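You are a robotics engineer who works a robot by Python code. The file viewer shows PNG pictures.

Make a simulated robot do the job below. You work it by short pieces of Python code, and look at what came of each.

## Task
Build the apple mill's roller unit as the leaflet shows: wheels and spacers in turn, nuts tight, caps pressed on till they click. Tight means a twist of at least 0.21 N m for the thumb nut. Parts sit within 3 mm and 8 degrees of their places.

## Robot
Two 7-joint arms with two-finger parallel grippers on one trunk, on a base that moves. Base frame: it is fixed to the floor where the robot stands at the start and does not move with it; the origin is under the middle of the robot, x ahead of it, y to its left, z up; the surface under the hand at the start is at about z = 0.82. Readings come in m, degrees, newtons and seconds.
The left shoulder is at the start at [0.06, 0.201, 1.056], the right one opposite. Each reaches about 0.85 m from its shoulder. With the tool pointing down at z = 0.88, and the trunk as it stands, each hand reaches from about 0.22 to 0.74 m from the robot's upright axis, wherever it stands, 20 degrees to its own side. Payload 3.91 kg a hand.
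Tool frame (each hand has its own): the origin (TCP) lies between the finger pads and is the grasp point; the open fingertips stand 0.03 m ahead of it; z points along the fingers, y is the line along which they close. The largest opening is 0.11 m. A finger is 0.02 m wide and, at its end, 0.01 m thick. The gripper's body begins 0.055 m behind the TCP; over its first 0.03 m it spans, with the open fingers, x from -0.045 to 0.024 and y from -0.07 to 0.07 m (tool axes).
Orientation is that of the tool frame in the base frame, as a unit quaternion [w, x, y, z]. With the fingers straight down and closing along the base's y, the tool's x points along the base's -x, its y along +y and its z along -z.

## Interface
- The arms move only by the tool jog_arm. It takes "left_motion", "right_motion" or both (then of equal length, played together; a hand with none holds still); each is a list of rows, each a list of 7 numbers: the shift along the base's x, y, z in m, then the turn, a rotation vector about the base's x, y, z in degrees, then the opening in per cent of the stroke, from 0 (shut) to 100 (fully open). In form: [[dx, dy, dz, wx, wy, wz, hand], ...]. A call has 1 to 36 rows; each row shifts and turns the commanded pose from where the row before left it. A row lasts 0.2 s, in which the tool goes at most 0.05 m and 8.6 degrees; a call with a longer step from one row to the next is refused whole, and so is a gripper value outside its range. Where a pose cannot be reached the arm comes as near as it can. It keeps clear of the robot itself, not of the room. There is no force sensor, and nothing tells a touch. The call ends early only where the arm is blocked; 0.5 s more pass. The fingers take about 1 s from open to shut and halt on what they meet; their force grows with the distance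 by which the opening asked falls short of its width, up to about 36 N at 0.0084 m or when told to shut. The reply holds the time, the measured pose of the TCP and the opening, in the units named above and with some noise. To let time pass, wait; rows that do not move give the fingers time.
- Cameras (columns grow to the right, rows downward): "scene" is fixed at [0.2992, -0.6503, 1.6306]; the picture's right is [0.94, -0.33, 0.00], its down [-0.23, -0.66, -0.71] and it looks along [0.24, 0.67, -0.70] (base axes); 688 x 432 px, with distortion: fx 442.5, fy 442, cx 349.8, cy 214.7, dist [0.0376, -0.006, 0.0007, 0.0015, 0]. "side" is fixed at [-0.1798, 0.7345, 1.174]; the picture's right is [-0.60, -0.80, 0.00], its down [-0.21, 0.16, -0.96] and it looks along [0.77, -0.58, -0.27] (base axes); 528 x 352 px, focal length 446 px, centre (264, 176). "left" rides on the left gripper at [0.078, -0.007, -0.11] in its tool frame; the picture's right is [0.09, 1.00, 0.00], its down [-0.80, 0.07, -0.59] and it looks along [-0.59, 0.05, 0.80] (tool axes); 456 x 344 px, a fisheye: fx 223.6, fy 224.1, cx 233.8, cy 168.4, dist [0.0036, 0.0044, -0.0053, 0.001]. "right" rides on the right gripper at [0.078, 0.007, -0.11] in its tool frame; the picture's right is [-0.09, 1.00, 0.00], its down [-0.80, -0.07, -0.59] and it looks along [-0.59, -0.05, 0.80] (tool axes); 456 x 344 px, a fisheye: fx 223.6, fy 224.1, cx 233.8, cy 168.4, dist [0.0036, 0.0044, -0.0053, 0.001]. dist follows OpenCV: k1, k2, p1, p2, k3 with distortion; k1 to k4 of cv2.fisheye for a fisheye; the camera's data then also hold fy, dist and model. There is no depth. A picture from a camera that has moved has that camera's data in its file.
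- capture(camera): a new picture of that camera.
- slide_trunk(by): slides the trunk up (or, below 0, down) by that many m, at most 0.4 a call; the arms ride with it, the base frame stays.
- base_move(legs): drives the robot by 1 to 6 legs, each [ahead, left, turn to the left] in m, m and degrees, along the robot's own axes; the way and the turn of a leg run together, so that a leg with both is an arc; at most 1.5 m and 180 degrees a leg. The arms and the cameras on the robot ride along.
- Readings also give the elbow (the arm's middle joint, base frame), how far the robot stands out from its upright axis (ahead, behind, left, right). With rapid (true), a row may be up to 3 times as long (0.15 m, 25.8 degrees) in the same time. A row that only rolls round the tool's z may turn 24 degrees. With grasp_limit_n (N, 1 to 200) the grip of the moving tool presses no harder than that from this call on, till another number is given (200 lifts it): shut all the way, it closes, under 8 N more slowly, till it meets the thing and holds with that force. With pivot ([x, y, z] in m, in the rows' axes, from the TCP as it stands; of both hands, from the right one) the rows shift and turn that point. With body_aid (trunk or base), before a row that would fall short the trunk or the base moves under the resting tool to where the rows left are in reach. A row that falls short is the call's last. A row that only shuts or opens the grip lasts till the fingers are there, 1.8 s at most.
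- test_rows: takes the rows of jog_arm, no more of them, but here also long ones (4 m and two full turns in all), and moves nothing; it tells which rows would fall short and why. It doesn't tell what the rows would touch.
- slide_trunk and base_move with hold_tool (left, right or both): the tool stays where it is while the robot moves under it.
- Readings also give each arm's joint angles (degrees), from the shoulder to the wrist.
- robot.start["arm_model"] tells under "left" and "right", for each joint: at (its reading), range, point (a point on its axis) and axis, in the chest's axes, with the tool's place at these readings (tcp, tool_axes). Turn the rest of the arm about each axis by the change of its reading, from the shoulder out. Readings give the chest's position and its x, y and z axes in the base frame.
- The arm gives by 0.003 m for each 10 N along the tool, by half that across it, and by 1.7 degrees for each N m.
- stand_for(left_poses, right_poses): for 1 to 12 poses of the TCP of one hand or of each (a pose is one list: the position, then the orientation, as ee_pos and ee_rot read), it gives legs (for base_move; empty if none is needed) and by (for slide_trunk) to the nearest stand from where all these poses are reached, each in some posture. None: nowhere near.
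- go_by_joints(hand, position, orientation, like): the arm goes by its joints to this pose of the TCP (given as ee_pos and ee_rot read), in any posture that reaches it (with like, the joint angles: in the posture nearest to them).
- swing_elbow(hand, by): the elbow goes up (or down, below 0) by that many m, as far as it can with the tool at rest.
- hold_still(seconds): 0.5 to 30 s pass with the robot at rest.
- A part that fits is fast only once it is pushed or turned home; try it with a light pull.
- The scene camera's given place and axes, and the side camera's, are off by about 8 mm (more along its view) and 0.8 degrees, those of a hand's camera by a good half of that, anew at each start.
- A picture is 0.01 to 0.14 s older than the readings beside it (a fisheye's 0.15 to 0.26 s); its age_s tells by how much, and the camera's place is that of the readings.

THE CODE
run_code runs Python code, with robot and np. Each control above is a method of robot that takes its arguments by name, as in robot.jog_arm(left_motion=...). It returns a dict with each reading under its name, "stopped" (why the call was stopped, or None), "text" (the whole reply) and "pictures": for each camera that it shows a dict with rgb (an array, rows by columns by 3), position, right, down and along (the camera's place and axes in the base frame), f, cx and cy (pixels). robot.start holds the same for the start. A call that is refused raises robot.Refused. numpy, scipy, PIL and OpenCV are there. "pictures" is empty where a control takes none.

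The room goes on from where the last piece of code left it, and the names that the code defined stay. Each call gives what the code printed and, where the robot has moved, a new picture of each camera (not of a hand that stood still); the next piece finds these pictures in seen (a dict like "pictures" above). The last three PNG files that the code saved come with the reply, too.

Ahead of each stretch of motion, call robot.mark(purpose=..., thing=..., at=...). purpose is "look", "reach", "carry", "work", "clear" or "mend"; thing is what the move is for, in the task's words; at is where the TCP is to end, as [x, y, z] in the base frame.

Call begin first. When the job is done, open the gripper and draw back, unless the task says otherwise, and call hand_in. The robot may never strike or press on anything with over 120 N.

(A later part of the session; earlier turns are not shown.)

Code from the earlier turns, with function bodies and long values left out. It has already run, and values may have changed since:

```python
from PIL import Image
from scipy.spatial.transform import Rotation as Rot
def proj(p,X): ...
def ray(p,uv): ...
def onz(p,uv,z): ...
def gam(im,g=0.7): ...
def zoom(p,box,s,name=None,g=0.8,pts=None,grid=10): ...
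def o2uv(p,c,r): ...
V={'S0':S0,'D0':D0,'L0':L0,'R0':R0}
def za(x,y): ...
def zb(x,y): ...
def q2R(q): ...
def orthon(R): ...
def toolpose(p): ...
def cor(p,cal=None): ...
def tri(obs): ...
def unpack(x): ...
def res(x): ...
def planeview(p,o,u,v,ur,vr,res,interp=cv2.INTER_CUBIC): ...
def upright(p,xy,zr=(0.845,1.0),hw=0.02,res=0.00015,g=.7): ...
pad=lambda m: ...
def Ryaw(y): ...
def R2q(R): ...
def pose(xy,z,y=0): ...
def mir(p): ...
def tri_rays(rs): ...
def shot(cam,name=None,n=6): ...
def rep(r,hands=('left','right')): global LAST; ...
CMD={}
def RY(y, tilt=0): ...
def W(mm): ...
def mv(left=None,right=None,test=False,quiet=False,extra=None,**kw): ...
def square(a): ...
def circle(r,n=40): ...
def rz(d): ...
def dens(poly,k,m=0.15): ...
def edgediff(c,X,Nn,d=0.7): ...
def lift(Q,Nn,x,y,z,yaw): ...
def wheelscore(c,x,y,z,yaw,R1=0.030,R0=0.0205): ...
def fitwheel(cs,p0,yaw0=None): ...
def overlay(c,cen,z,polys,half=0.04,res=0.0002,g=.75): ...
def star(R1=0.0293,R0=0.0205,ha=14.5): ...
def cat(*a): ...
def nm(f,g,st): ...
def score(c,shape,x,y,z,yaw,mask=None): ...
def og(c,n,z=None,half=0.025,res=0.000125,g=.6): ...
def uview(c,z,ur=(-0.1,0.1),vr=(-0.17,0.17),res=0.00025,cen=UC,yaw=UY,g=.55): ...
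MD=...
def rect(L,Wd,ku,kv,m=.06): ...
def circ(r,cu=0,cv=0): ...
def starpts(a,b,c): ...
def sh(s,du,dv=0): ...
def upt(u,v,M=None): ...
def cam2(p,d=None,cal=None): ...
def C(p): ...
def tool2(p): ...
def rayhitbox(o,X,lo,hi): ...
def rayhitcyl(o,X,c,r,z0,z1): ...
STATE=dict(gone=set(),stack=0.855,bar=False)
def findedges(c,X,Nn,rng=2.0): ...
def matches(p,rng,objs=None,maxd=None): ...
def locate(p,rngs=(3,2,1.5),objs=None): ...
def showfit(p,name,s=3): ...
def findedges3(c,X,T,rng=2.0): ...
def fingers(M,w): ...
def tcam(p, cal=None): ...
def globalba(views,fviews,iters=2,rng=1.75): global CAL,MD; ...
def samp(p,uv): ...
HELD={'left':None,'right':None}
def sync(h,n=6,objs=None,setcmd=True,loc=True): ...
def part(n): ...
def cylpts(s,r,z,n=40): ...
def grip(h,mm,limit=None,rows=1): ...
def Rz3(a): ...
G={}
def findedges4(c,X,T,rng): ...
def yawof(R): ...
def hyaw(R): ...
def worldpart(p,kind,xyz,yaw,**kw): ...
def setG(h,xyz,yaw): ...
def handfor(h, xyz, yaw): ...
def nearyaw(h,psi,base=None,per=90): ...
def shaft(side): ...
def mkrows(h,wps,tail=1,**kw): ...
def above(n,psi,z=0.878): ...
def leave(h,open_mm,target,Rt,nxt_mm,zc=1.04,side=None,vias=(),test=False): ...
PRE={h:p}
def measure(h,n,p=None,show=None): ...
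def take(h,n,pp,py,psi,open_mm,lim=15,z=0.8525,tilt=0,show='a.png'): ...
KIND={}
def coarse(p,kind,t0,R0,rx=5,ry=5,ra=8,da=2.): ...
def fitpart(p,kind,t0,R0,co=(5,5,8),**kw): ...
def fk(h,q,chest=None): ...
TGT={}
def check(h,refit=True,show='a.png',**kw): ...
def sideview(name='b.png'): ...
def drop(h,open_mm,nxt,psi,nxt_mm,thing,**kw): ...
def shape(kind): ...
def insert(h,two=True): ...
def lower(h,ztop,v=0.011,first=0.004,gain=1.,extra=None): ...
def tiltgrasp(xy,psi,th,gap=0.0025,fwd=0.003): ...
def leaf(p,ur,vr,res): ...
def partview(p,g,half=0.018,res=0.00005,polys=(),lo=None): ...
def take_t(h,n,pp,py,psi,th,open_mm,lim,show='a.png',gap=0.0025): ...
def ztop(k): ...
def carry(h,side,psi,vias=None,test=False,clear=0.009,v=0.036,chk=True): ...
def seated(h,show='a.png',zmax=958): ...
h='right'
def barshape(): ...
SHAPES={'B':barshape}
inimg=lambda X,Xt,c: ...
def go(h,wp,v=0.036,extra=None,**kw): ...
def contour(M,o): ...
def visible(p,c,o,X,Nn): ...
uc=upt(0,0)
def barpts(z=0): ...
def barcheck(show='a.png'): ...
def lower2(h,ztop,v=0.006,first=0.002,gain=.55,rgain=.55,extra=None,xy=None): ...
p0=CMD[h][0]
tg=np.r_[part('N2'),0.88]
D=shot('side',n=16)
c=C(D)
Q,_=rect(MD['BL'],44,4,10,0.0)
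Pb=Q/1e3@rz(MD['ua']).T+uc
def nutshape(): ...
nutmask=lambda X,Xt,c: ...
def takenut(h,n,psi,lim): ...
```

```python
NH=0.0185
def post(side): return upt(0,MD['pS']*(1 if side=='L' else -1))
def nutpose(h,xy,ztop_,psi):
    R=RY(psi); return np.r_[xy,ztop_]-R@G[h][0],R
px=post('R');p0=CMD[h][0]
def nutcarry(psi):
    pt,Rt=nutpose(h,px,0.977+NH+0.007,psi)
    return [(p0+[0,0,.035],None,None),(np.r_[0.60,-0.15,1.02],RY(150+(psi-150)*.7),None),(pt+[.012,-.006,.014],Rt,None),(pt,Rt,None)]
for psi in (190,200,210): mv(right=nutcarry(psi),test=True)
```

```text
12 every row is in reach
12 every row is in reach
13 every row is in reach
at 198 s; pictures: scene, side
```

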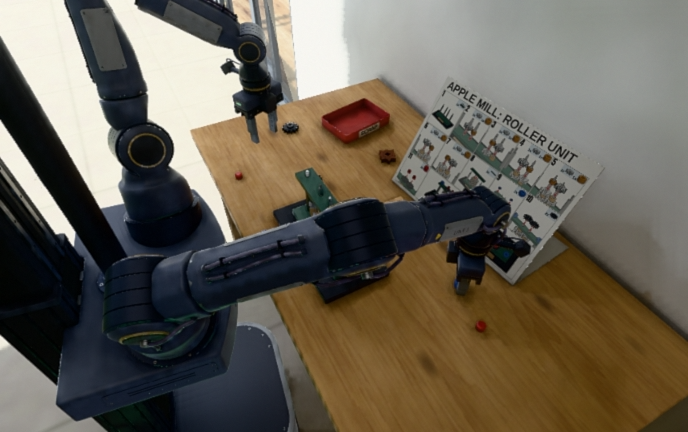

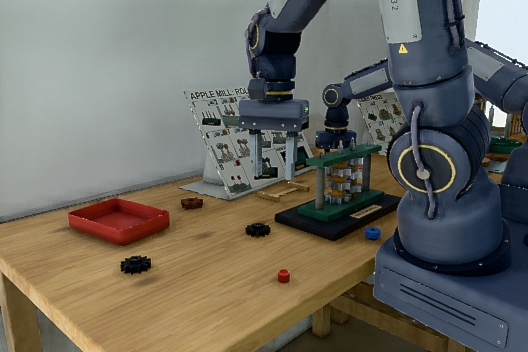

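```python
wp=nutcarry(195)
robot.mark(purpose='carry',thing='thumb nut onto the right post',at=[float(px[0]),float(px[1]),1.0])
go(h,wp,v=0.04)
def nutcheck(h,px,show='a.png',refit=True):
    p=sync(h,n=8);t,R=CMD[h][:2]
    g=fitpart(p,'N',*G[h],co=None,rngs=(2.5,1.5,1.25),sig=(1,1,.6,.1,.1,.1),mask=nutmask,show=show,half=.03)
    if refit: G[h]=g
    print('  nut-post',((t+R@g[0]-np.r_[px,0])*1e3).round(2),'psi',round(hyaw(R),2),'tilt',np.degrees(-R[:2,2]).round(2));return p
p=nutcheck(h,px);showfit(p,'b.png')
```

```text
t 200.9 stopped None
  right [0.4984, -0.0853, 1.0242] [0.0, 0.991, 0.131, -0.003] w 0.03 j [0.2, 28.4, 33.5, 101.1, -34.3, 70.3, -147.1]
R46 fit (96, 0.13) dp [ 1.19  0.59 -0.21  0.14 -0.09 -0.02] true-cmd [ 2.83 -0.4   5.04] [ 0.08  0.26 -0.01] read-true [-1.2  0.3  0.6]
  part fit d [-0.   -0.05  0.15  0.    0.   -0.  ] n 43 med 0.14 in tool [ 1.8   0.09 15.9 ]
  nut-post [   2.79   -0.42 1007.68] psi -165.01 tilt [ 0.26 -0.08]
at 201 s; pictures: scene, right, side, a.png, b.png
```

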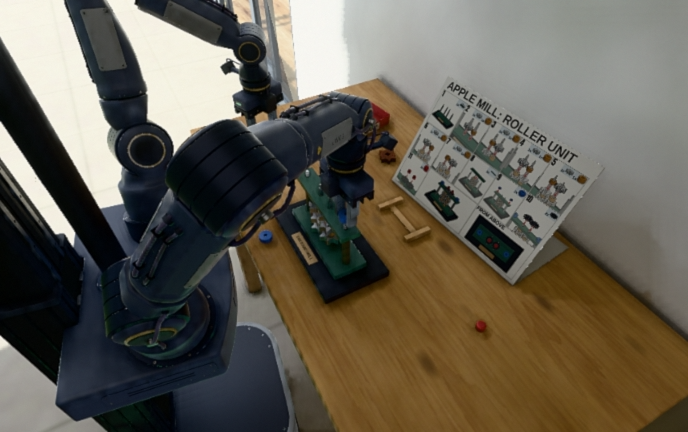

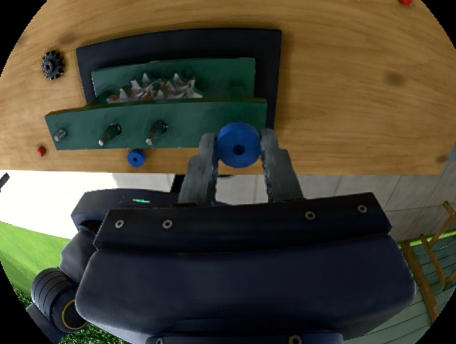

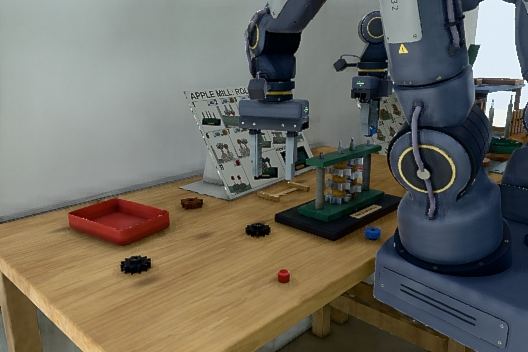

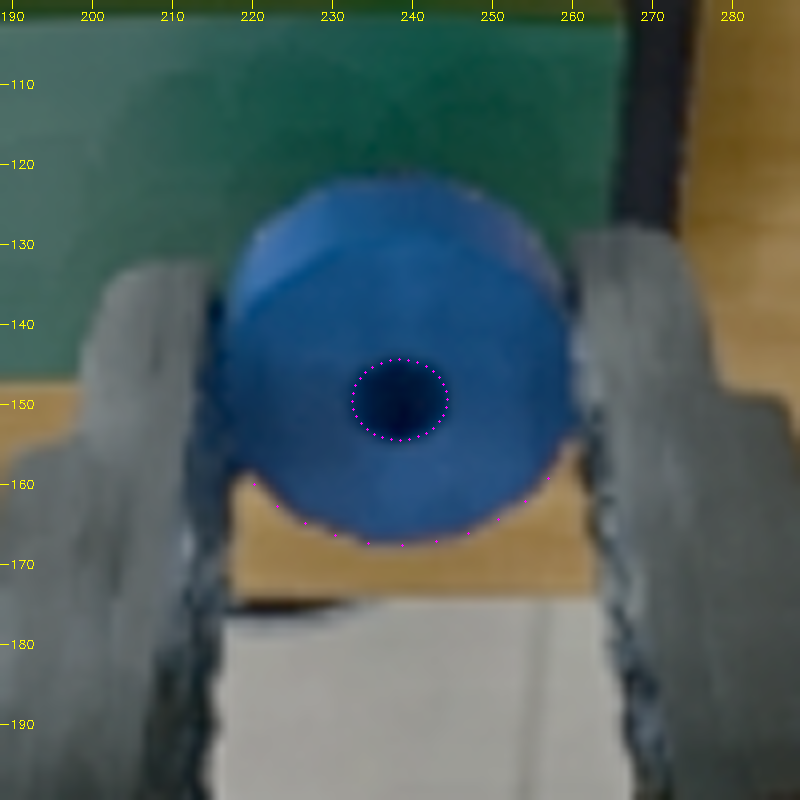

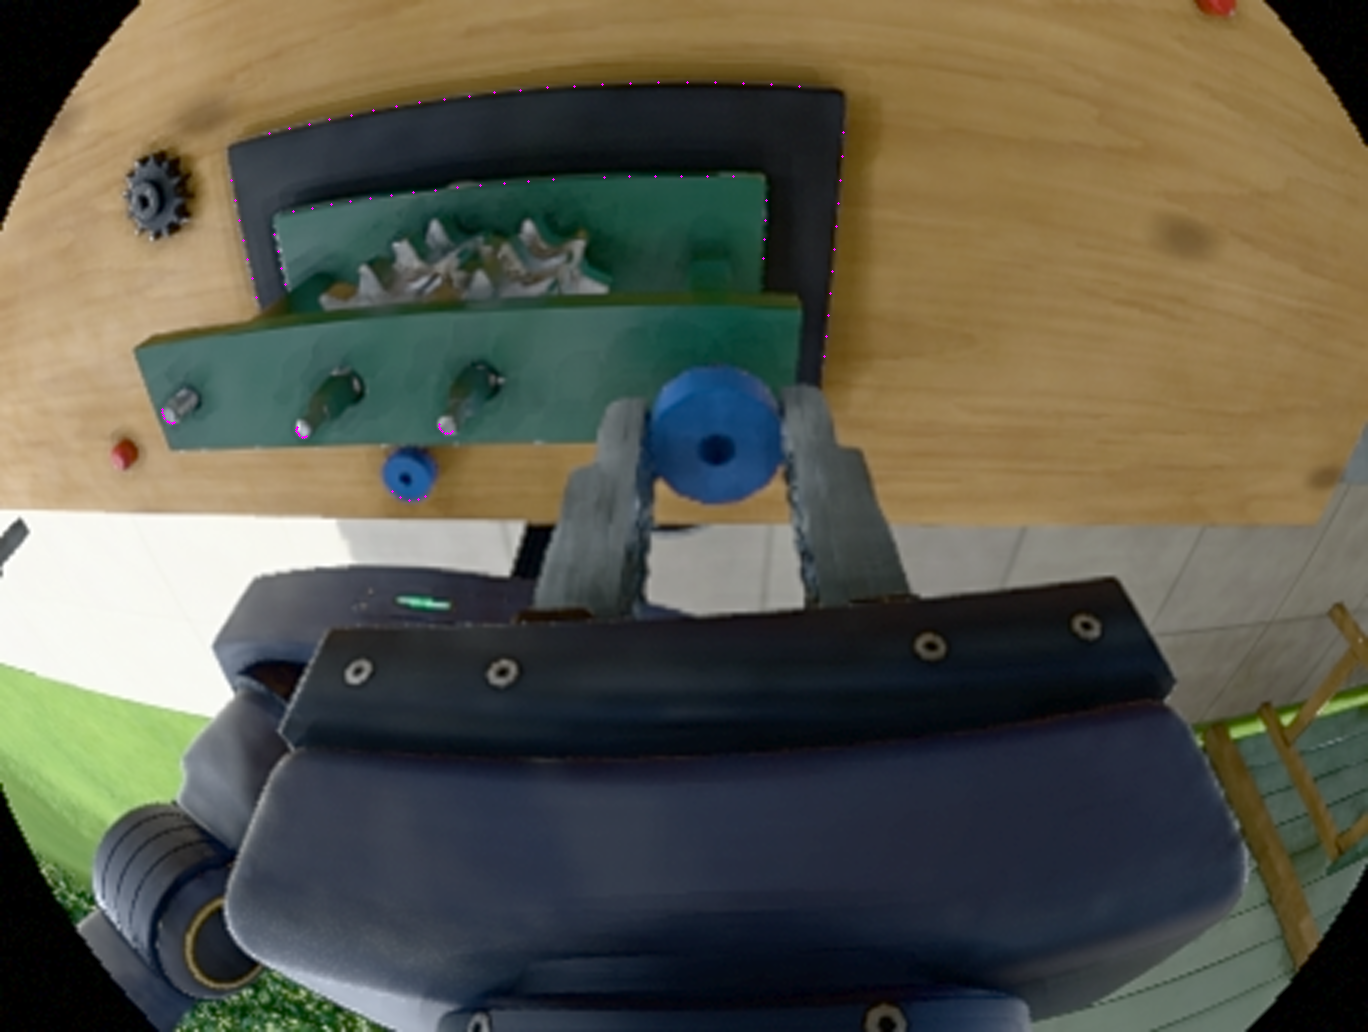

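```python
def nutmove(h,px,ztop_,gain=.6,rgain=.6,v=0.004,first=.002,extra=None):
    t,R=CMD[h][:2];cur=t+R@G[h][0];xy=cur[:2]+gain*(px-cur[:2]);Rt=RY(hyaw(R));Rt=Rot.from_rotvec(rgain*Rot.from_matrix(Rt@R.T).as_rotvec()).as_matrix()@R
    return mv(**{h:[(np.r_[xy,cur[2]-first]-Rt@G[h][0],Rt,None),(np.r_[xy,ztop_]-Rt@G[h][0],Rt,None)]},v=v,smooth=0.002,extra=extra)
nutmove(h,px,0.977+0.018+0.003,gain=.6,first=.004)
p=nutcheck(h,px)
D=shot('side',n=12);zoom(D,(350,115,390,160),18,'b.png')
```

```text
t 202.2 stopped None
  right [0.4968, -0.086, 1.0128] [-0.001, 0.991, 0.132, -0.001] w 0.03 j [0.5, 28.8, 33.1, 102.7, -35.1, 68.3, -146.5]
R47 fit (95, 0.15) dp [ 0.16 -0.2  -0.28  0.1   0.05 -0.03] true-cmd [-0.91 -0.95 -1.33] [ 0.13  0.14 -0.07] read-true [-0.1  0.3  0.2]
  part fit d [-0.16 -0.05 -0.13  0.   -0.01  0.  ] n 43 med 0.13 in tool [ 1.69  0.22 16.03]
  nut-post [  0.08  -1.24 996.54] psi -165.08 tilt [ 0.25 -0.16]
at 202 s; pictures: scene, right, side, a.png, b.png
```

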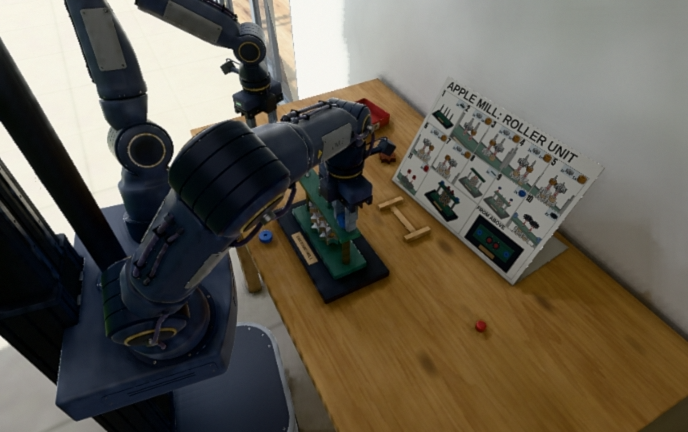

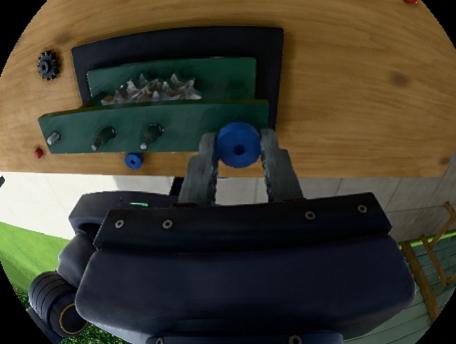

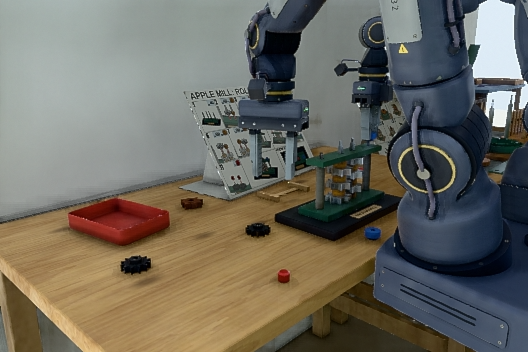

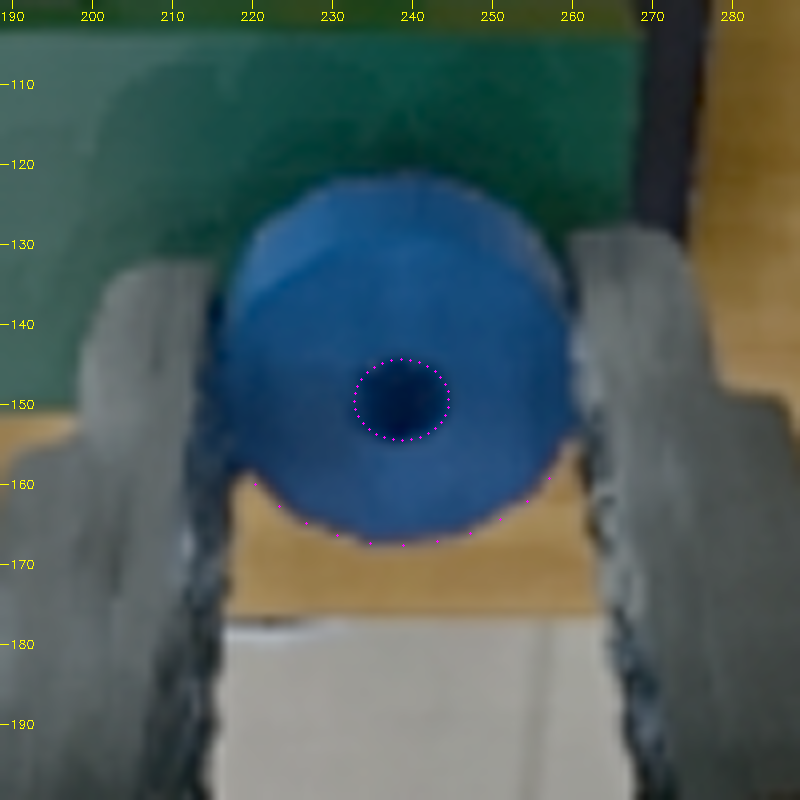

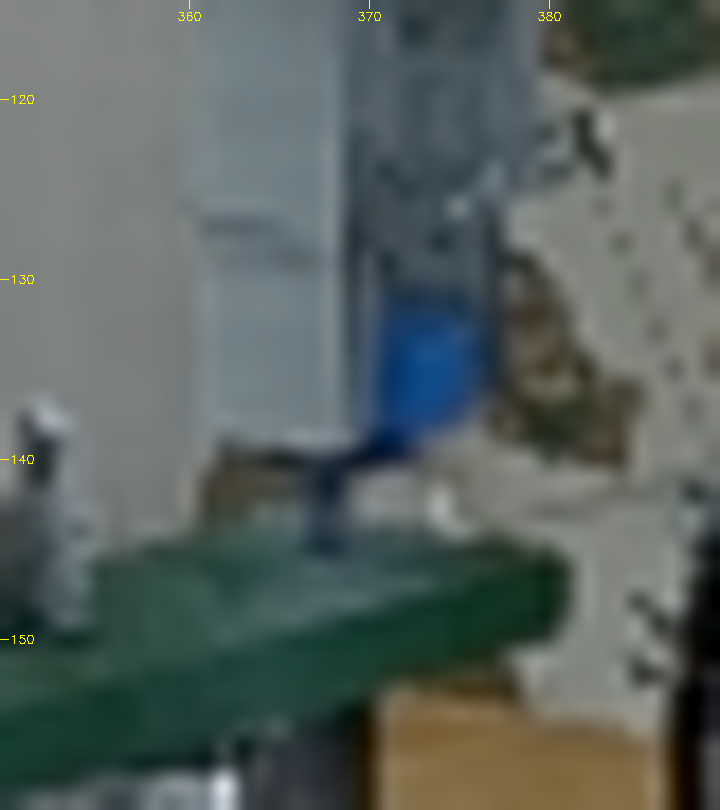

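```python
nutmove(h,px,0.990,gain=.5,first=.0008,v=0.003)
p=nutcheck(h,px,refit=False)
D=shot('side',n=12);zoom(D,(350,115,390,160),18,'b.png')
```

```text
t 203.3 stopped None
  right [0.4953, -0.0862, 1.0064] [0.001, 0.992, 0.129, 0.003] w 0.0297 j [0.2, 29.1, 32.7, 103.7, -36.1, 66.9, -145.4]
R48 fit (92, 0.13) dp [-0.06 -0.43 -0.72  0.13  0.05 -0.02] true-cmd [-0.13  0.39 -0.7 ] [-0.12 -0.5  -0.09] read-true [-1.4 -1.   1.1]
  part fit d [ 0.61 -0.1  -0.14 -0.   -0.   -0.  ] n 34 med 0.14 in tool [ 2.27 -0.   16.16]
  nut-post [  0.55   0.1  989.18] psi -165.17 tilt [-0.4   0.06]
at 203 s; pictures: scene, right, side, a.png, b.png
```

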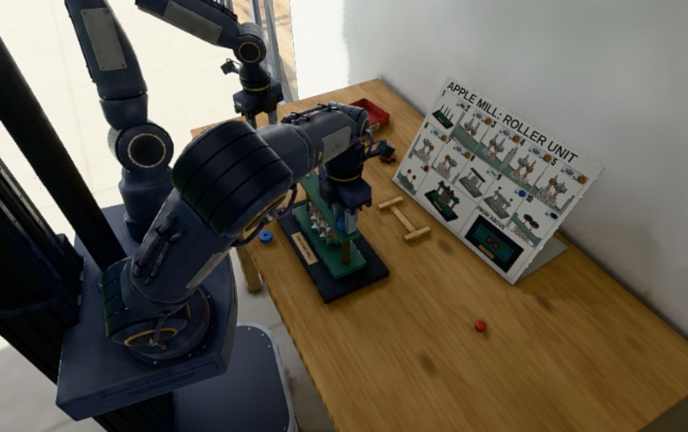

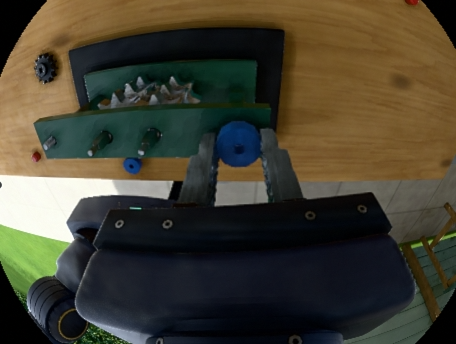

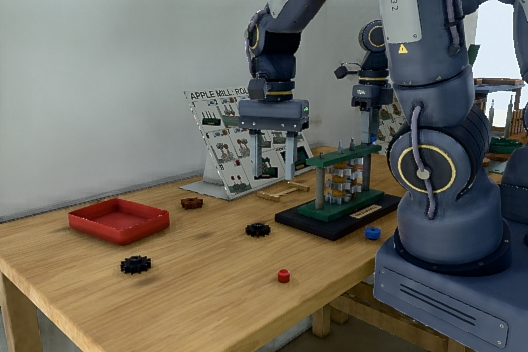

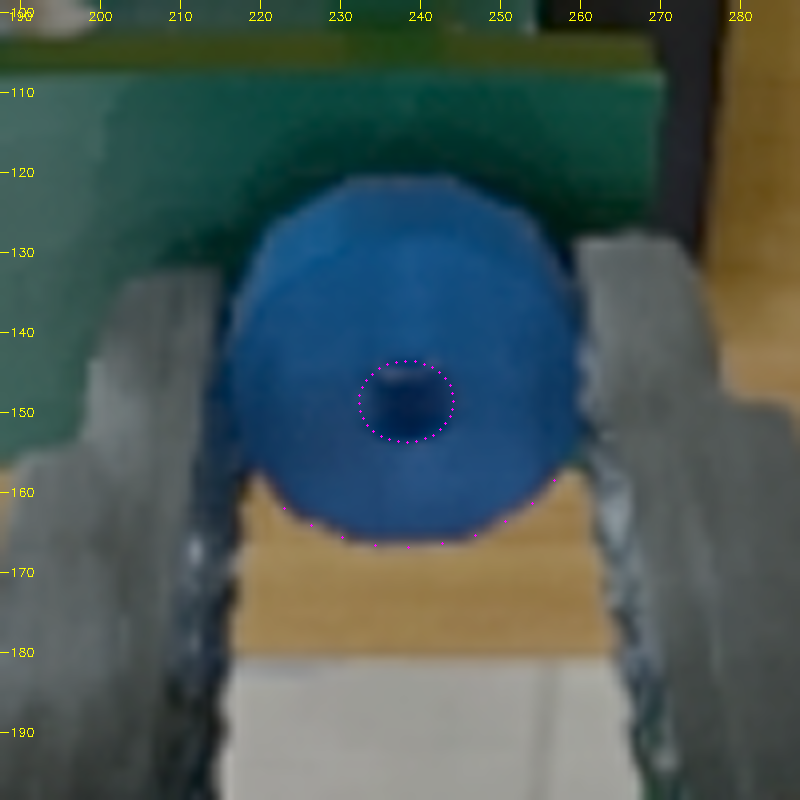

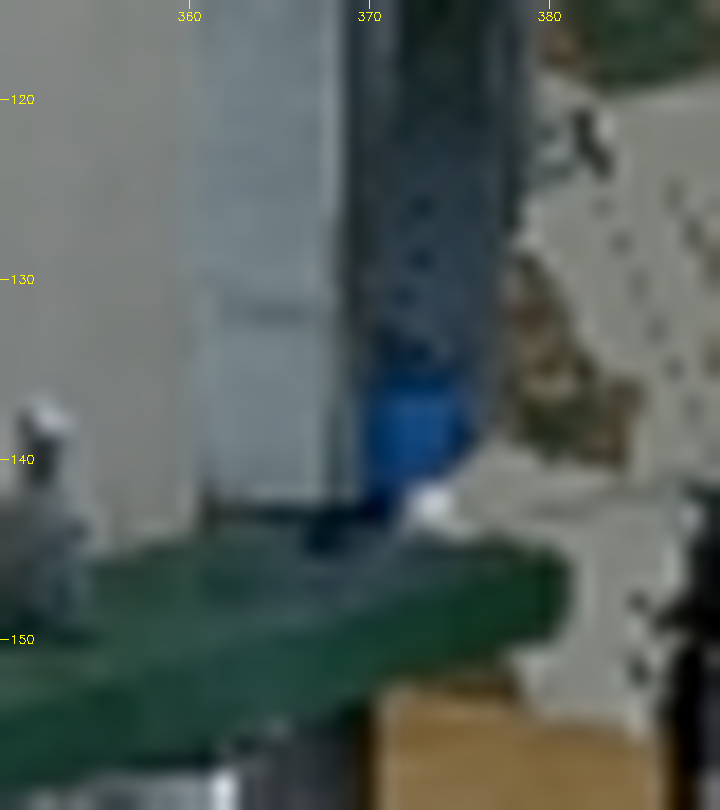

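```python
G[h]=(G[h][0]+[0.0005,-0.0002,0],G[h][1])
nutmove(h,px,0.9835,gain=.3,rgain=.3,first=.0008,v=0.003)
p=nutcheck(h,px,refit=False)
D=shot('side',n=12);zoom(D,(350,115,390,160),18,'b.png')
```

```text
t 204.4 stopped None
  right [0.4952, -0.0862, 1.0062] [0.0, 0.991, 0.131, 0.006] w 0.0297 j [0.4, 29.2, 32.7, 103.7, -36.2, 66.5, -145.6]
R49 fit (93, 0.12) dp [ 0.92 -0.03 -1.34  0.17  0.01  0.05] true-cmd [ 0.38 -0.32  5.66] [ 0.16 -0.24  0.22] read-true [-1.8 -0.6  1. ]
  part fit d [ 0.01 -0.18 -0.09  0.   -0.   -0.  ] n 36 med 0.26 in tool [ 2.29  0.17 16.12]
  nut-post [  0.92  -0.35 989.08] psi -164.94 tilt [-0.51 -0.12]
at 204 s; pictures: scene, side, a.png, b.png
```

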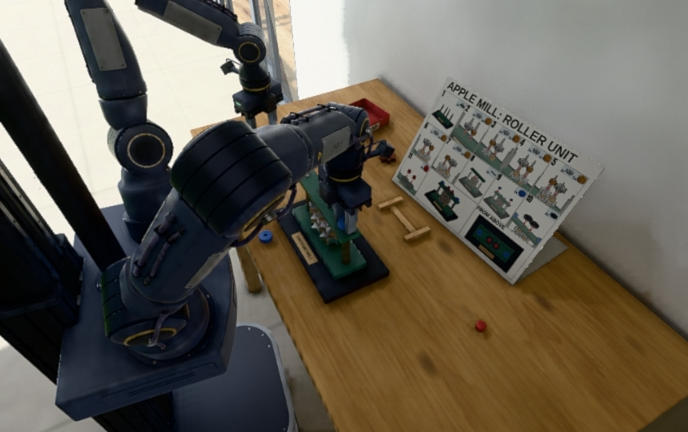

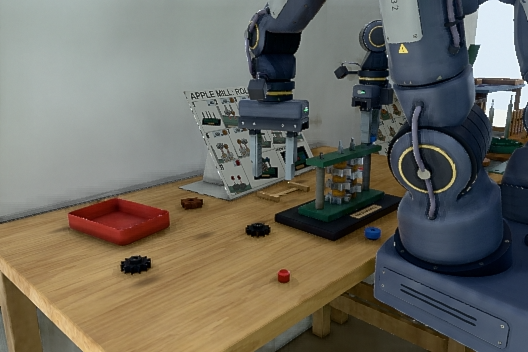

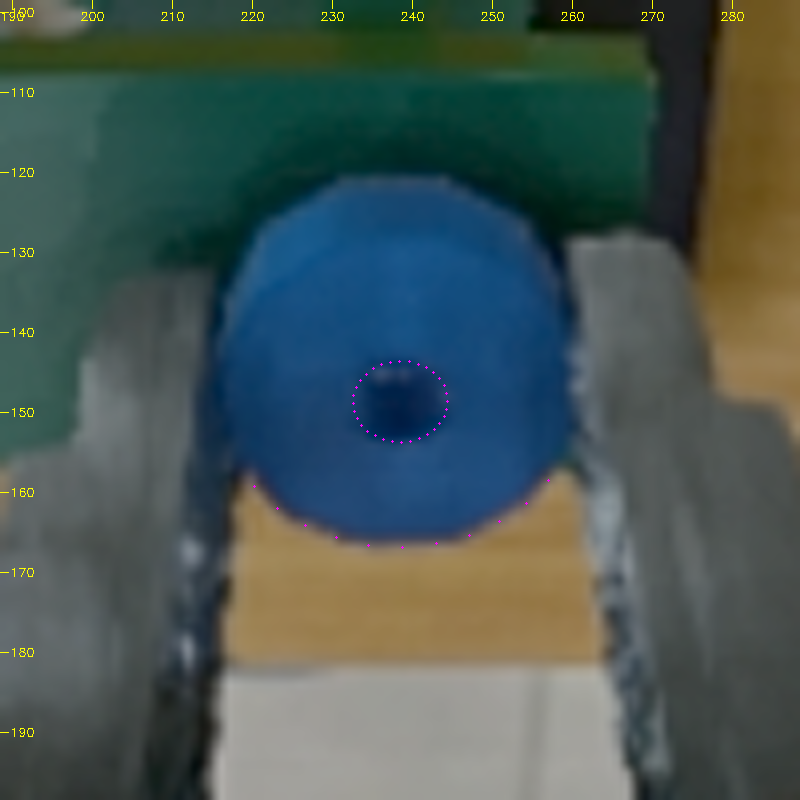

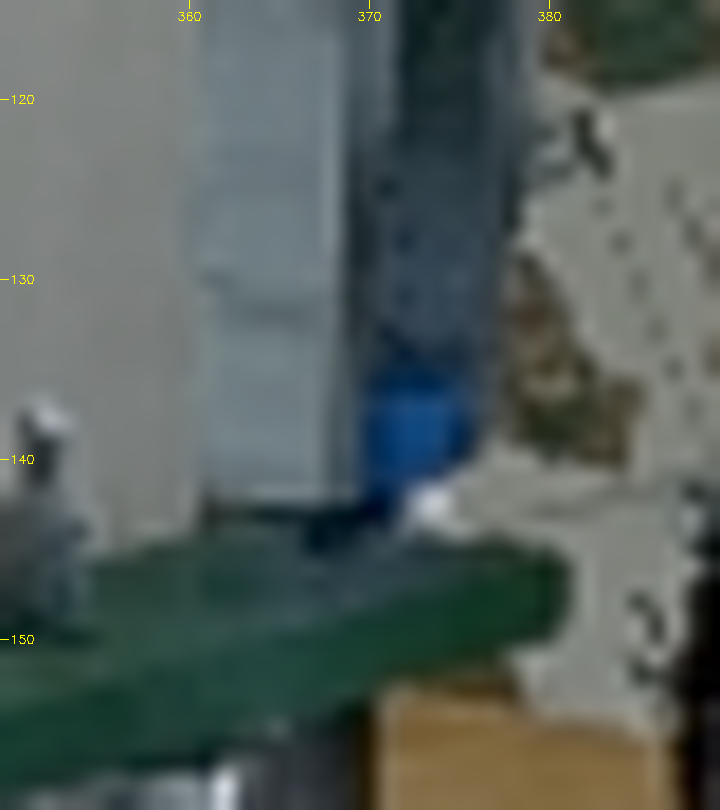

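```python
print(LAST['text'])
p=shot('right',n=6)
Image.fromarray(np.clip(p['f32'],0,255).astype(np.uint8)).resize((912,688),Image.BICUBIC).save('a.png')
s=shot('scene',n=4); Image.fromarray(np.clip(s['f32'],0,255).astype(np.uint8)).resize((1376,864),Image.BICUBIC).save('b.png')
```

```text
clock: 204.4
left_ee_pos: [0.4058, 0.2706, 0.9989]
left_ee_rot: [-0.002, 0.497, 0.868, 0.0]
left_width: 0.0497
left_joint angles: [17.1, 1.4, 14.4, 122.8, -24.7, 57.4, -48.5]
left_elbow: [0.1499, 0.3215, 1.3735]
right_ee_pos: [0.4952, -0.0862, 1.0062]
right_ee_rot: [0.0, 0.991, 0.131, 0.006]
right_width: 0.0297
right_joint angles: [0.4, 29.2, 32.7, 103.7, -36.2, 66.5, -145.6]
right_elbow: [0.3075, -0.3027, 1.3344]
right joints allow a turn about the tool's z of: [360.0, -50.0]
trunk travel left (down, up): [-0.5, 0.09]
robot x, y, heading: [0.079, -0.0009, 0.2]
stands out: [0.516, 0.287, 0.386, 0.378]
chest position: [0.0797, 0.0011, 1.057]
chest axes: [[1.0, 0.0001, -0.0008], [-0.0001, 1.0, -0.0005], [0.0008, 0.0005, 1.0]]
at 204 s; pictures: a.png, b.png
```

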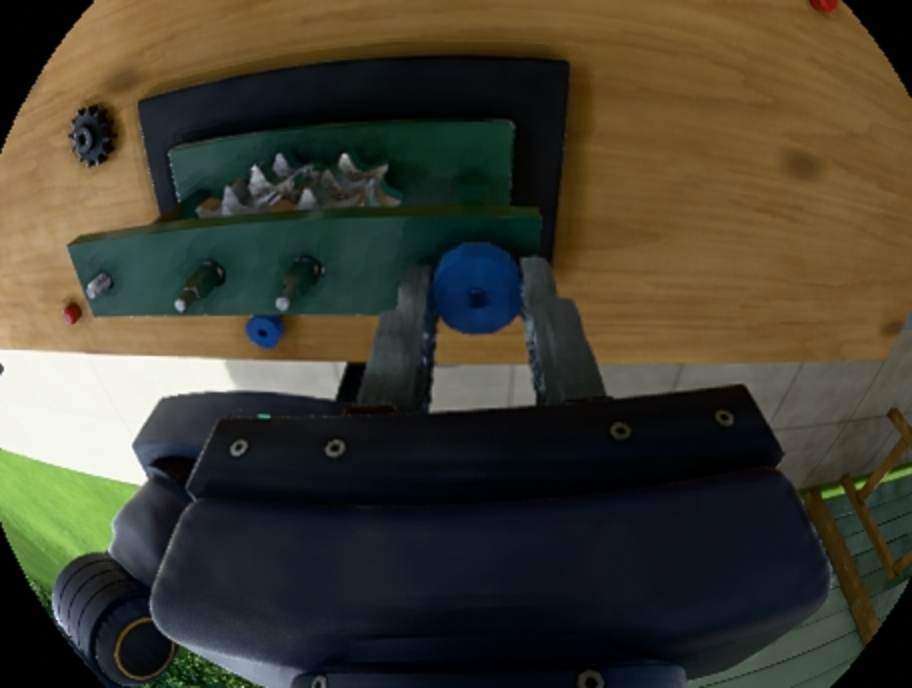

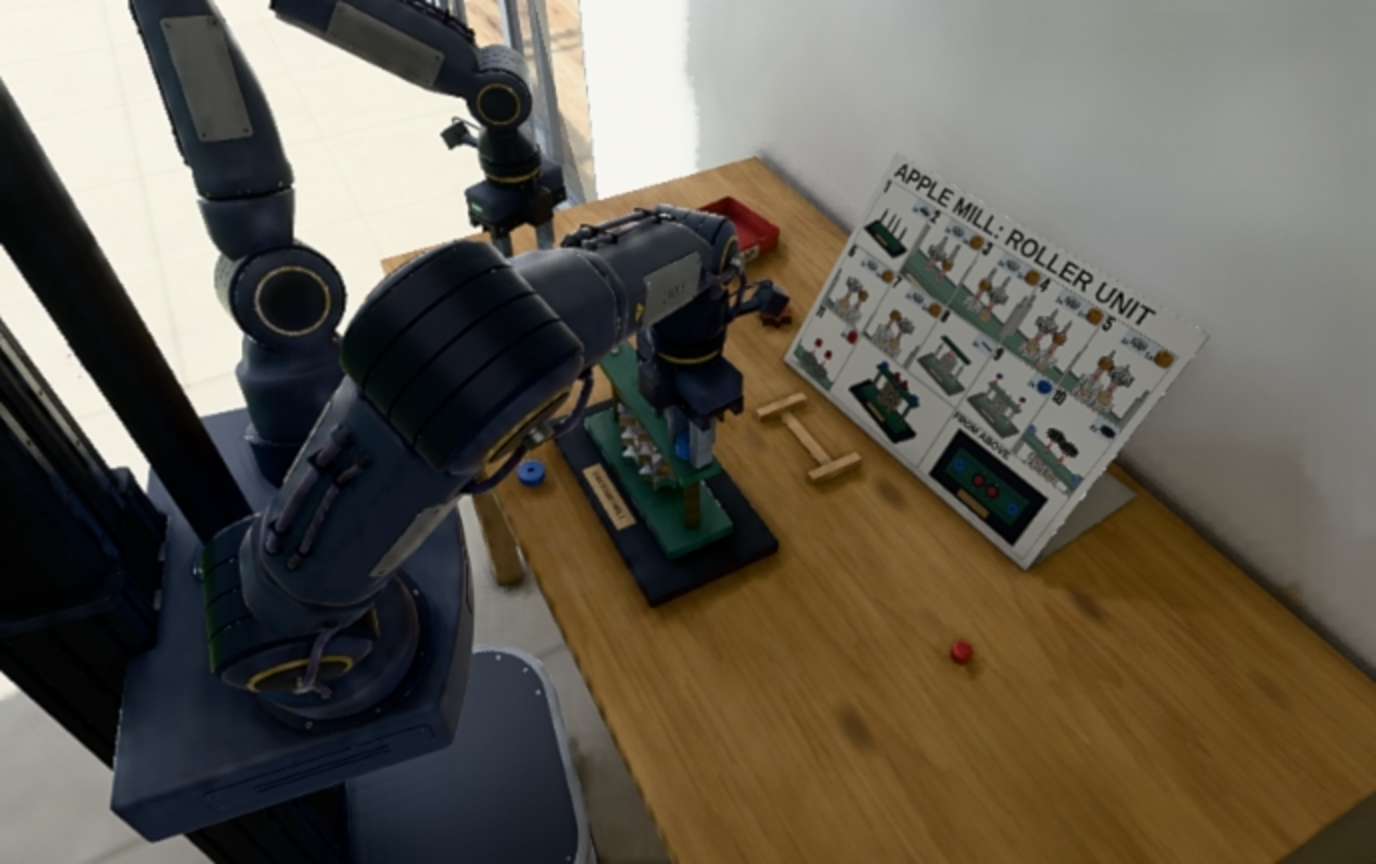

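```python
def turn(h,deg,dz=0.,dxy=(0,0),step=8.4,extra=None,g=None,piv=None):
    # deg>0: clockwise from above, about the held part's axis
    t,R,g0=CMD[h]; g=g0 if g is None else g
    pv=R@G[h][0] if piv is None else np.array(piv)
    n=int(np.ceil(abs(deg)/step)); 
    rows=[[dxy[0]/n,dxy[1]/n,dz/n,0,0,-deg/n,g] for i in range(n)]+[[0,0,0,0,0,0,g]]
    r=robot.jog_arm(**{h+'_motion':rows},pivot=[float(x) for x in pv],**(extra or {}))
    Q=Rz3(-deg); CMD[h]=[t+pv+np.r_[dxy,dz]-Q@pv,Q@R,g]; rep(r,(h,)); return r
robot.mark(purpose='work',thing='thumb nut on the right post',at=[0.4985,-0.0848,0.998])
r=turn(h,150)
print(r["right joints allow a turn about the tool's z of"] if "right joints allow a turn about the tool's z of" in r else '')
p=nutcheck(h,px,refit=False)
```

```text
t 208.4 stopped None
  right [0.4984, -0.0837, 1.0033] [0.0, -0.385, 0.923, -0.002] w 0.0289 j [-22.4, 27.0, 2.8, 102.5, -22.5, 61.4, -7.4]
[250.0, -200.0]
R50 fit (76, 0.7) dp [ 1.14  0.59 -0.15 -0.07 -0.07  0.21] true-cmd [ 0.    0.17 -2.62] [ 0.   -0.42  0.34] read-true [-2.5 -0.5  0.7]
  part fit d [-0.22  0.19  0.5   0.01  0.01  0.  ] n 42 med 0.24 in tool [ 1.91 -0.03 15.53]
  nut-post [  1.14   0.1  987.03] psi 45.4 tilt [-0.04  0.36]
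at 208 s; pictures: scene, right, side, a.png
```

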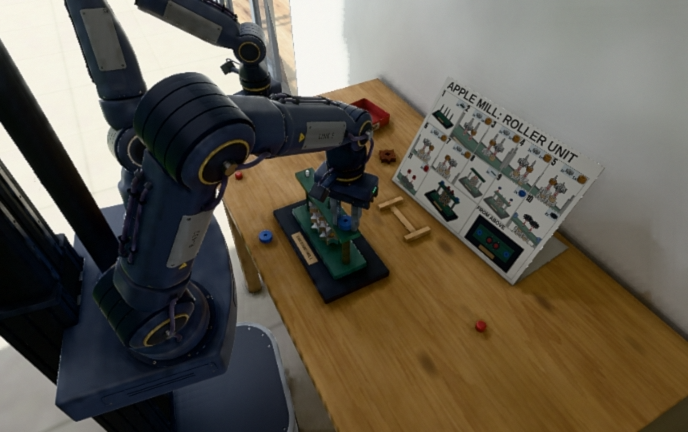

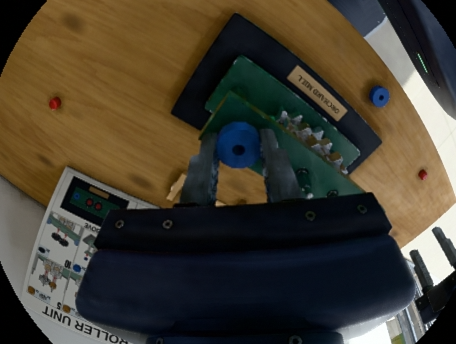

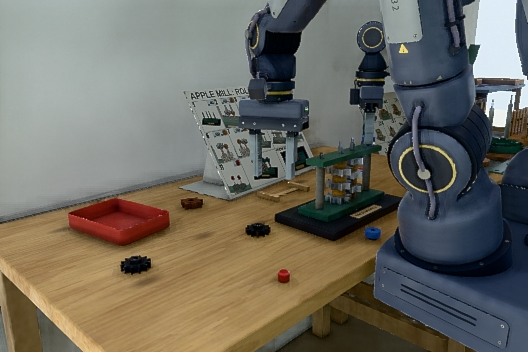

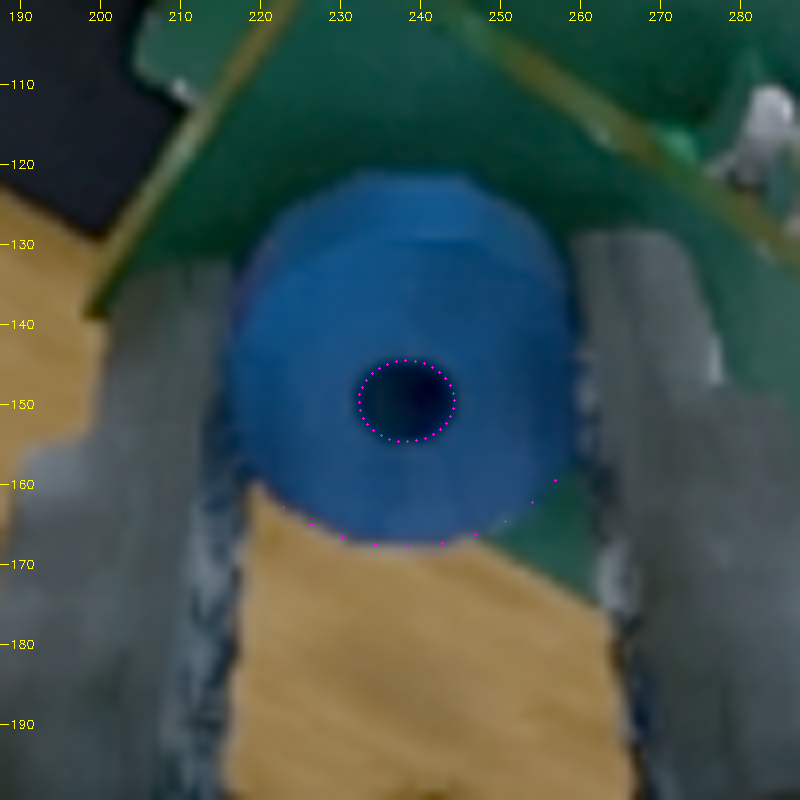

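```python
r=turn(h,180,dz=-0.001,dxy=(-0.0005,0))
print(r["right joints allow a turn about the tool's z of"] if "right joints allow a turn about the tool's z of" in r else '')
p=nutcheck(h,px,refit=False)
Image.fromarray(np.clip(p['f32'],0,255).astype(np.uint8)).resize((912,688),Image.BICUBIC).save('b.png')
```

```text
t 213.1 stopped None
  right [0.4959, -0.0866, 1.0033] [0.001, 0.923, 0.385, 0.0] w 0.0289 j [-52.3, 30.9, -37.3, 103.5, -1.0, 57.5, 153.4]
[70.0, -360.0]
R51 fit (45, 0.46) dp [-0.7   0.56 -0.56  0.15 -0.03  0.13] true-cmd [-2.75  0.48  0.94] [-0.23 -0.02  0.03] read-true [ 1.3 -0.6  0.8]
  part fit d [-0.6  -0.19  0.29  0.01  0.01  0.  ] n 40 med 0.16 in tool [ 1.76  0.49 15.73]
  nut-post [ -2.3   -0.28 986.76] psi -134.57 tilt [ 0.02 -0.13]
at 213 s; pictures: scene, right, side, a.png, b.png
```

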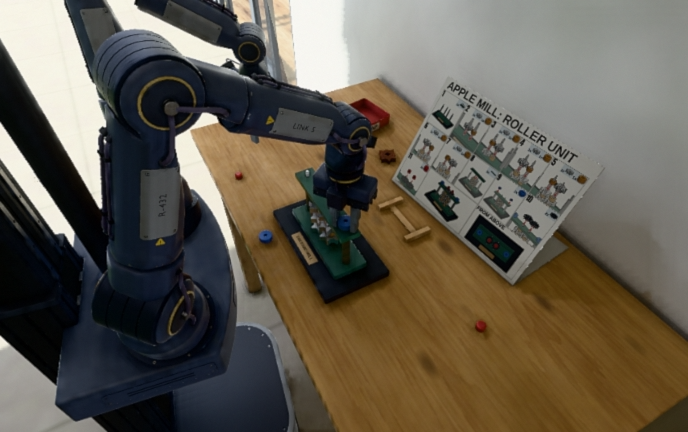

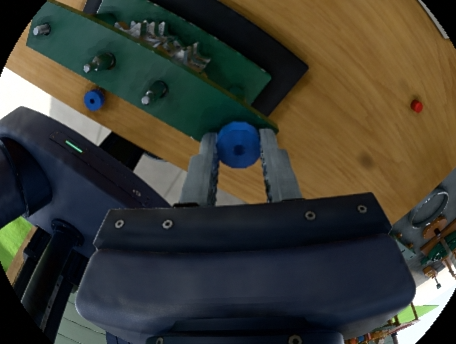

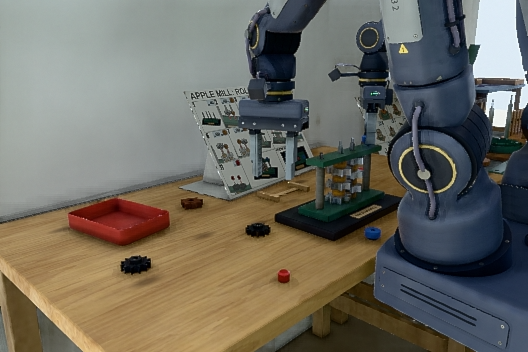

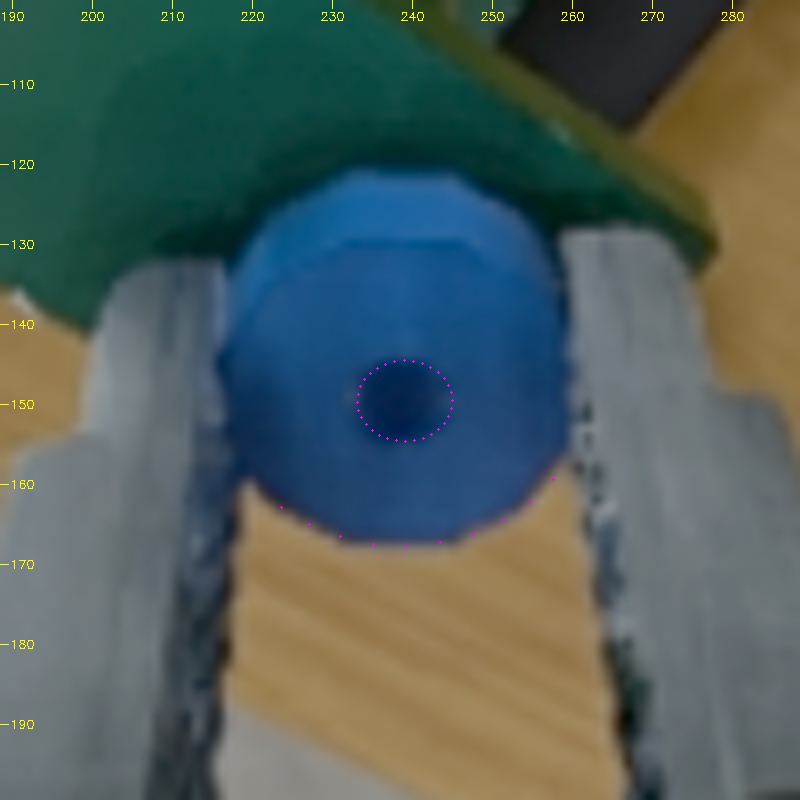

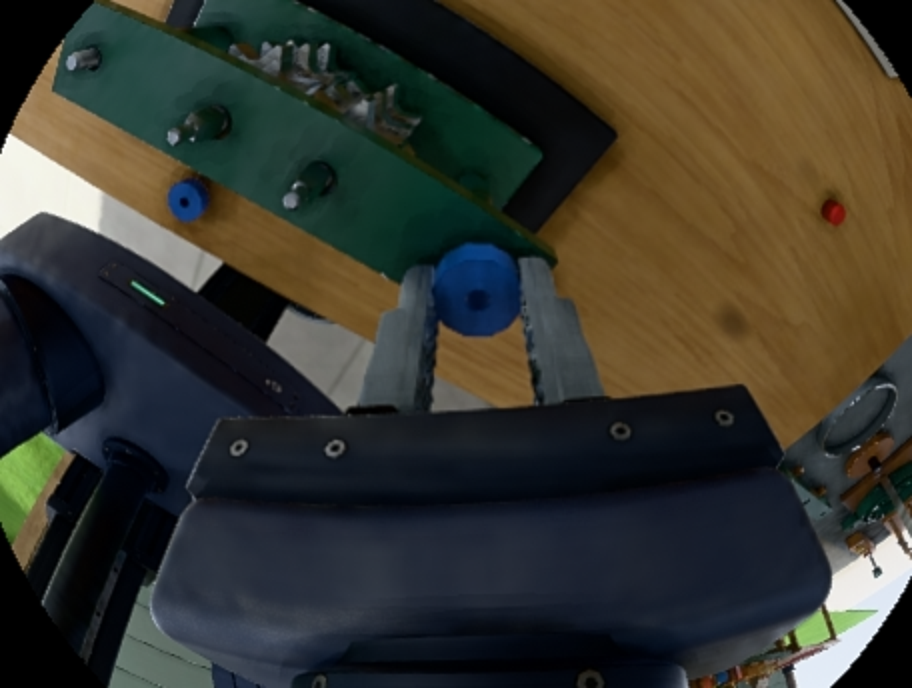

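```python
for n in ['R46','R47','R48','R49','R50','R51']:
    if n in V:
        q=V[n]; t0,R0=toolpose(q); t,R=tool2(q); print(n,(t0*1e3).round(2),(t*1e3).round(2),round(hyaw(R),1),np.degrees(-R[:2,2]).round(2),q.get('fit'), ((t+R@G['right'][0])*1e3).round(2))
print(px)
print(MD)
s=shot('side',n=16); zoom(s,(300,100,420,190),9,'a.png')
s2=shot('scene',n=16); zoom(s2,(300,180,390,270),10,'b.png')
```

```text
R46 [ 498.37  -86.16 1023.79] [ 499.56  -85.57 1023.58] -165.0 [ 0.26 -0.08] (96, 0.13) [ 501.6   -85.   1007.55]
R47 [ 496.76  -86.06 1012.85] [ 496.92  -86.26 1012.57] -165.1 [ 0.25 -0.16] (95, 0.15) [498.97 -85.67 996.54]
R48 [ 496.77  -84.79 1006.05] [ 496.71  -85.22 1005.32] -165.2 [-0.4   0.06] (92, 0.13) [498.94 -84.7  989.31]
R49 [ 496.05  -85.53 1006.51] [ 496.97  -85.56 1005.17] -164.9 [-0.51 -0.12] (93, 0.12) [499.24 -84.98 989.17]
R50 [ 499.77  -83.77 1002.7 ] [ 500.91  -83.17 1002.56] 45.4 [-0.04  0.36] (76, 0.7) [499.37 -84.82 986.54]
R51 [ 495.28  -86.54 1003.06] [ 494.57  -85.98 1002.49] -134.6 [ 0.02 -0.13] (45, 0.46) [496.12 -84.4  986.47]
[ 0.4985 -0.0848]
{'ux': np.float64(483.83632667640546), 'uy': np.float64(5.85745091551885), 'ua': np.float64(9.165506047240202), 'zt': np.float64(820.8787510150141), 'bL': np.float64(297.351814654098), 'bW': np.float64(157.82228476829843), 'bu': np.float64(0.103777604053319), 'zb': np.float64(836.9613890178192), 'gL': np.float64(229.6476058961037), 'gW': np.float64(79.87318464076648), 'zg': np.float64(854.2352094622673), 'lu': np.float64(-59.67495201220972), 'lL': np.float64(100.13592878580101), 'lW': np.float64(22.28338901934059), 'zl': np.float64(839.5172547272037), 'pS': np.float64(91.78601776859439), 'zps': np.float64(952.0323789784334), 'rps': np.float64(8.806165488265492), 'zpt': np.float64(976.8609771184438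), 'rpt': np.float64(3.2888356304272244), 'sS': np.float64(22.87065784669204), 'zst': np.float64(992.2346963723709), 'rst': np.float64(1.9705878110992323), 'Bx': np.float64(684.379107011439), 'By': np.float64(18.0407077862104), 'Ba': np.float64(9.088632927361008), 'BL': np.float64(229.19691954380494), 'BW': 43.9, 'zB': np.float64(844.9169319536135), 'rh1': np.float64(4.4331372104046345), 'rh2': np.float64(6.273013295696062), 'wR1': np.float64(31.23785595549908), 'wR0': np.float64(20.690044535618984), 'wha': np.float64(16.028606955228845), 'hole': np.float64(12.355843383088654), 'zw': np.float64(835.0464793670632), 'sR': np.float64(14.979887174656824), 'zs': np.float64(835.3003423693475), 'W1x': np.float64(387.4040456298804), 'W1y': np.float64(517.653898540514), 'W1a': np.float64(54.49857054174568), 'W2x': np.float64(422.57813882442304), 'W2y': np.float64(362.4678220560363), 'W2a': np.float64(39.85842449830188), 'W3x': np.float64(557.7989368922964), 'W3y': np.float64(334.60168965676365), 'W3a': np.float64(15.630400360960648), 'W5x': np.float64(548.418352965598), 'W5y': np.float64(-218.58313146394354), 'W5a': np.float64(-1.7187677402231165), 'W6x': np.float64(608.7051945359691), 'W6y': np.float64(-316.61998382461474), 'W6a': np.float64(45.099893752548496), 'Sp1x': np.float64(597.7570084970691), 'Sp1y': np.float64(581.941789105835), 'Sp1a': np.float64(5.777394705538134), 'Sp2x': np.float64(642.5832584749159), 'Sp2y': np.float64(229.33808759540543), 'Sp2a': np.float64(0.24182393833645505), 'Sp3x': np.float64(602.3349632470148), 'Sp3y': np.float64(58.52433061316952), 'Sp3a': np.float64(48.763167674876854), 'Sp4x': np.float64(470.6564566604833), 'Sp4y': np.float64(-281.8222843052379), 'Sp4a': np.float64(-18.55504949217832), 'Sp5x': np.float64(711.6878127795785), 'Sp5y': np.float64(-378.3225611026586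), 'Sp5a': np.float64(-13.439944092669267), 'Sp6x': np.float64(840.2190804074623), 'Sp6y': np.float64(-303.6254594693274), 'Sp6a': np.float64(44.87384850341933), 'fw0': np.float64(9.531159070784007), 'fw1': np.float64(9.879348064325168), 'fz': np.float64(29.78098739047162), 'fy': np.float64(0.4711019895242972), 'W4x': np.float64(838.2134934678671), 'W4y': np.float64(310.1517250489386), 'W4a': np.float64(18.5), 'N1x': np.float64(349.1537385402532), 'N1y': np.float64(66.24840159186937), 'N2x': np.float64(719.6566721821971), 'N2y': np.float64(-206.47237885039982), 'zN': np.float64(837.0478404924957), 'rN': np.float64(4.0108820234853635), 'RN': np.float64(15.545332588138116)}
at 213 s; pictures: a.png, b.png
```

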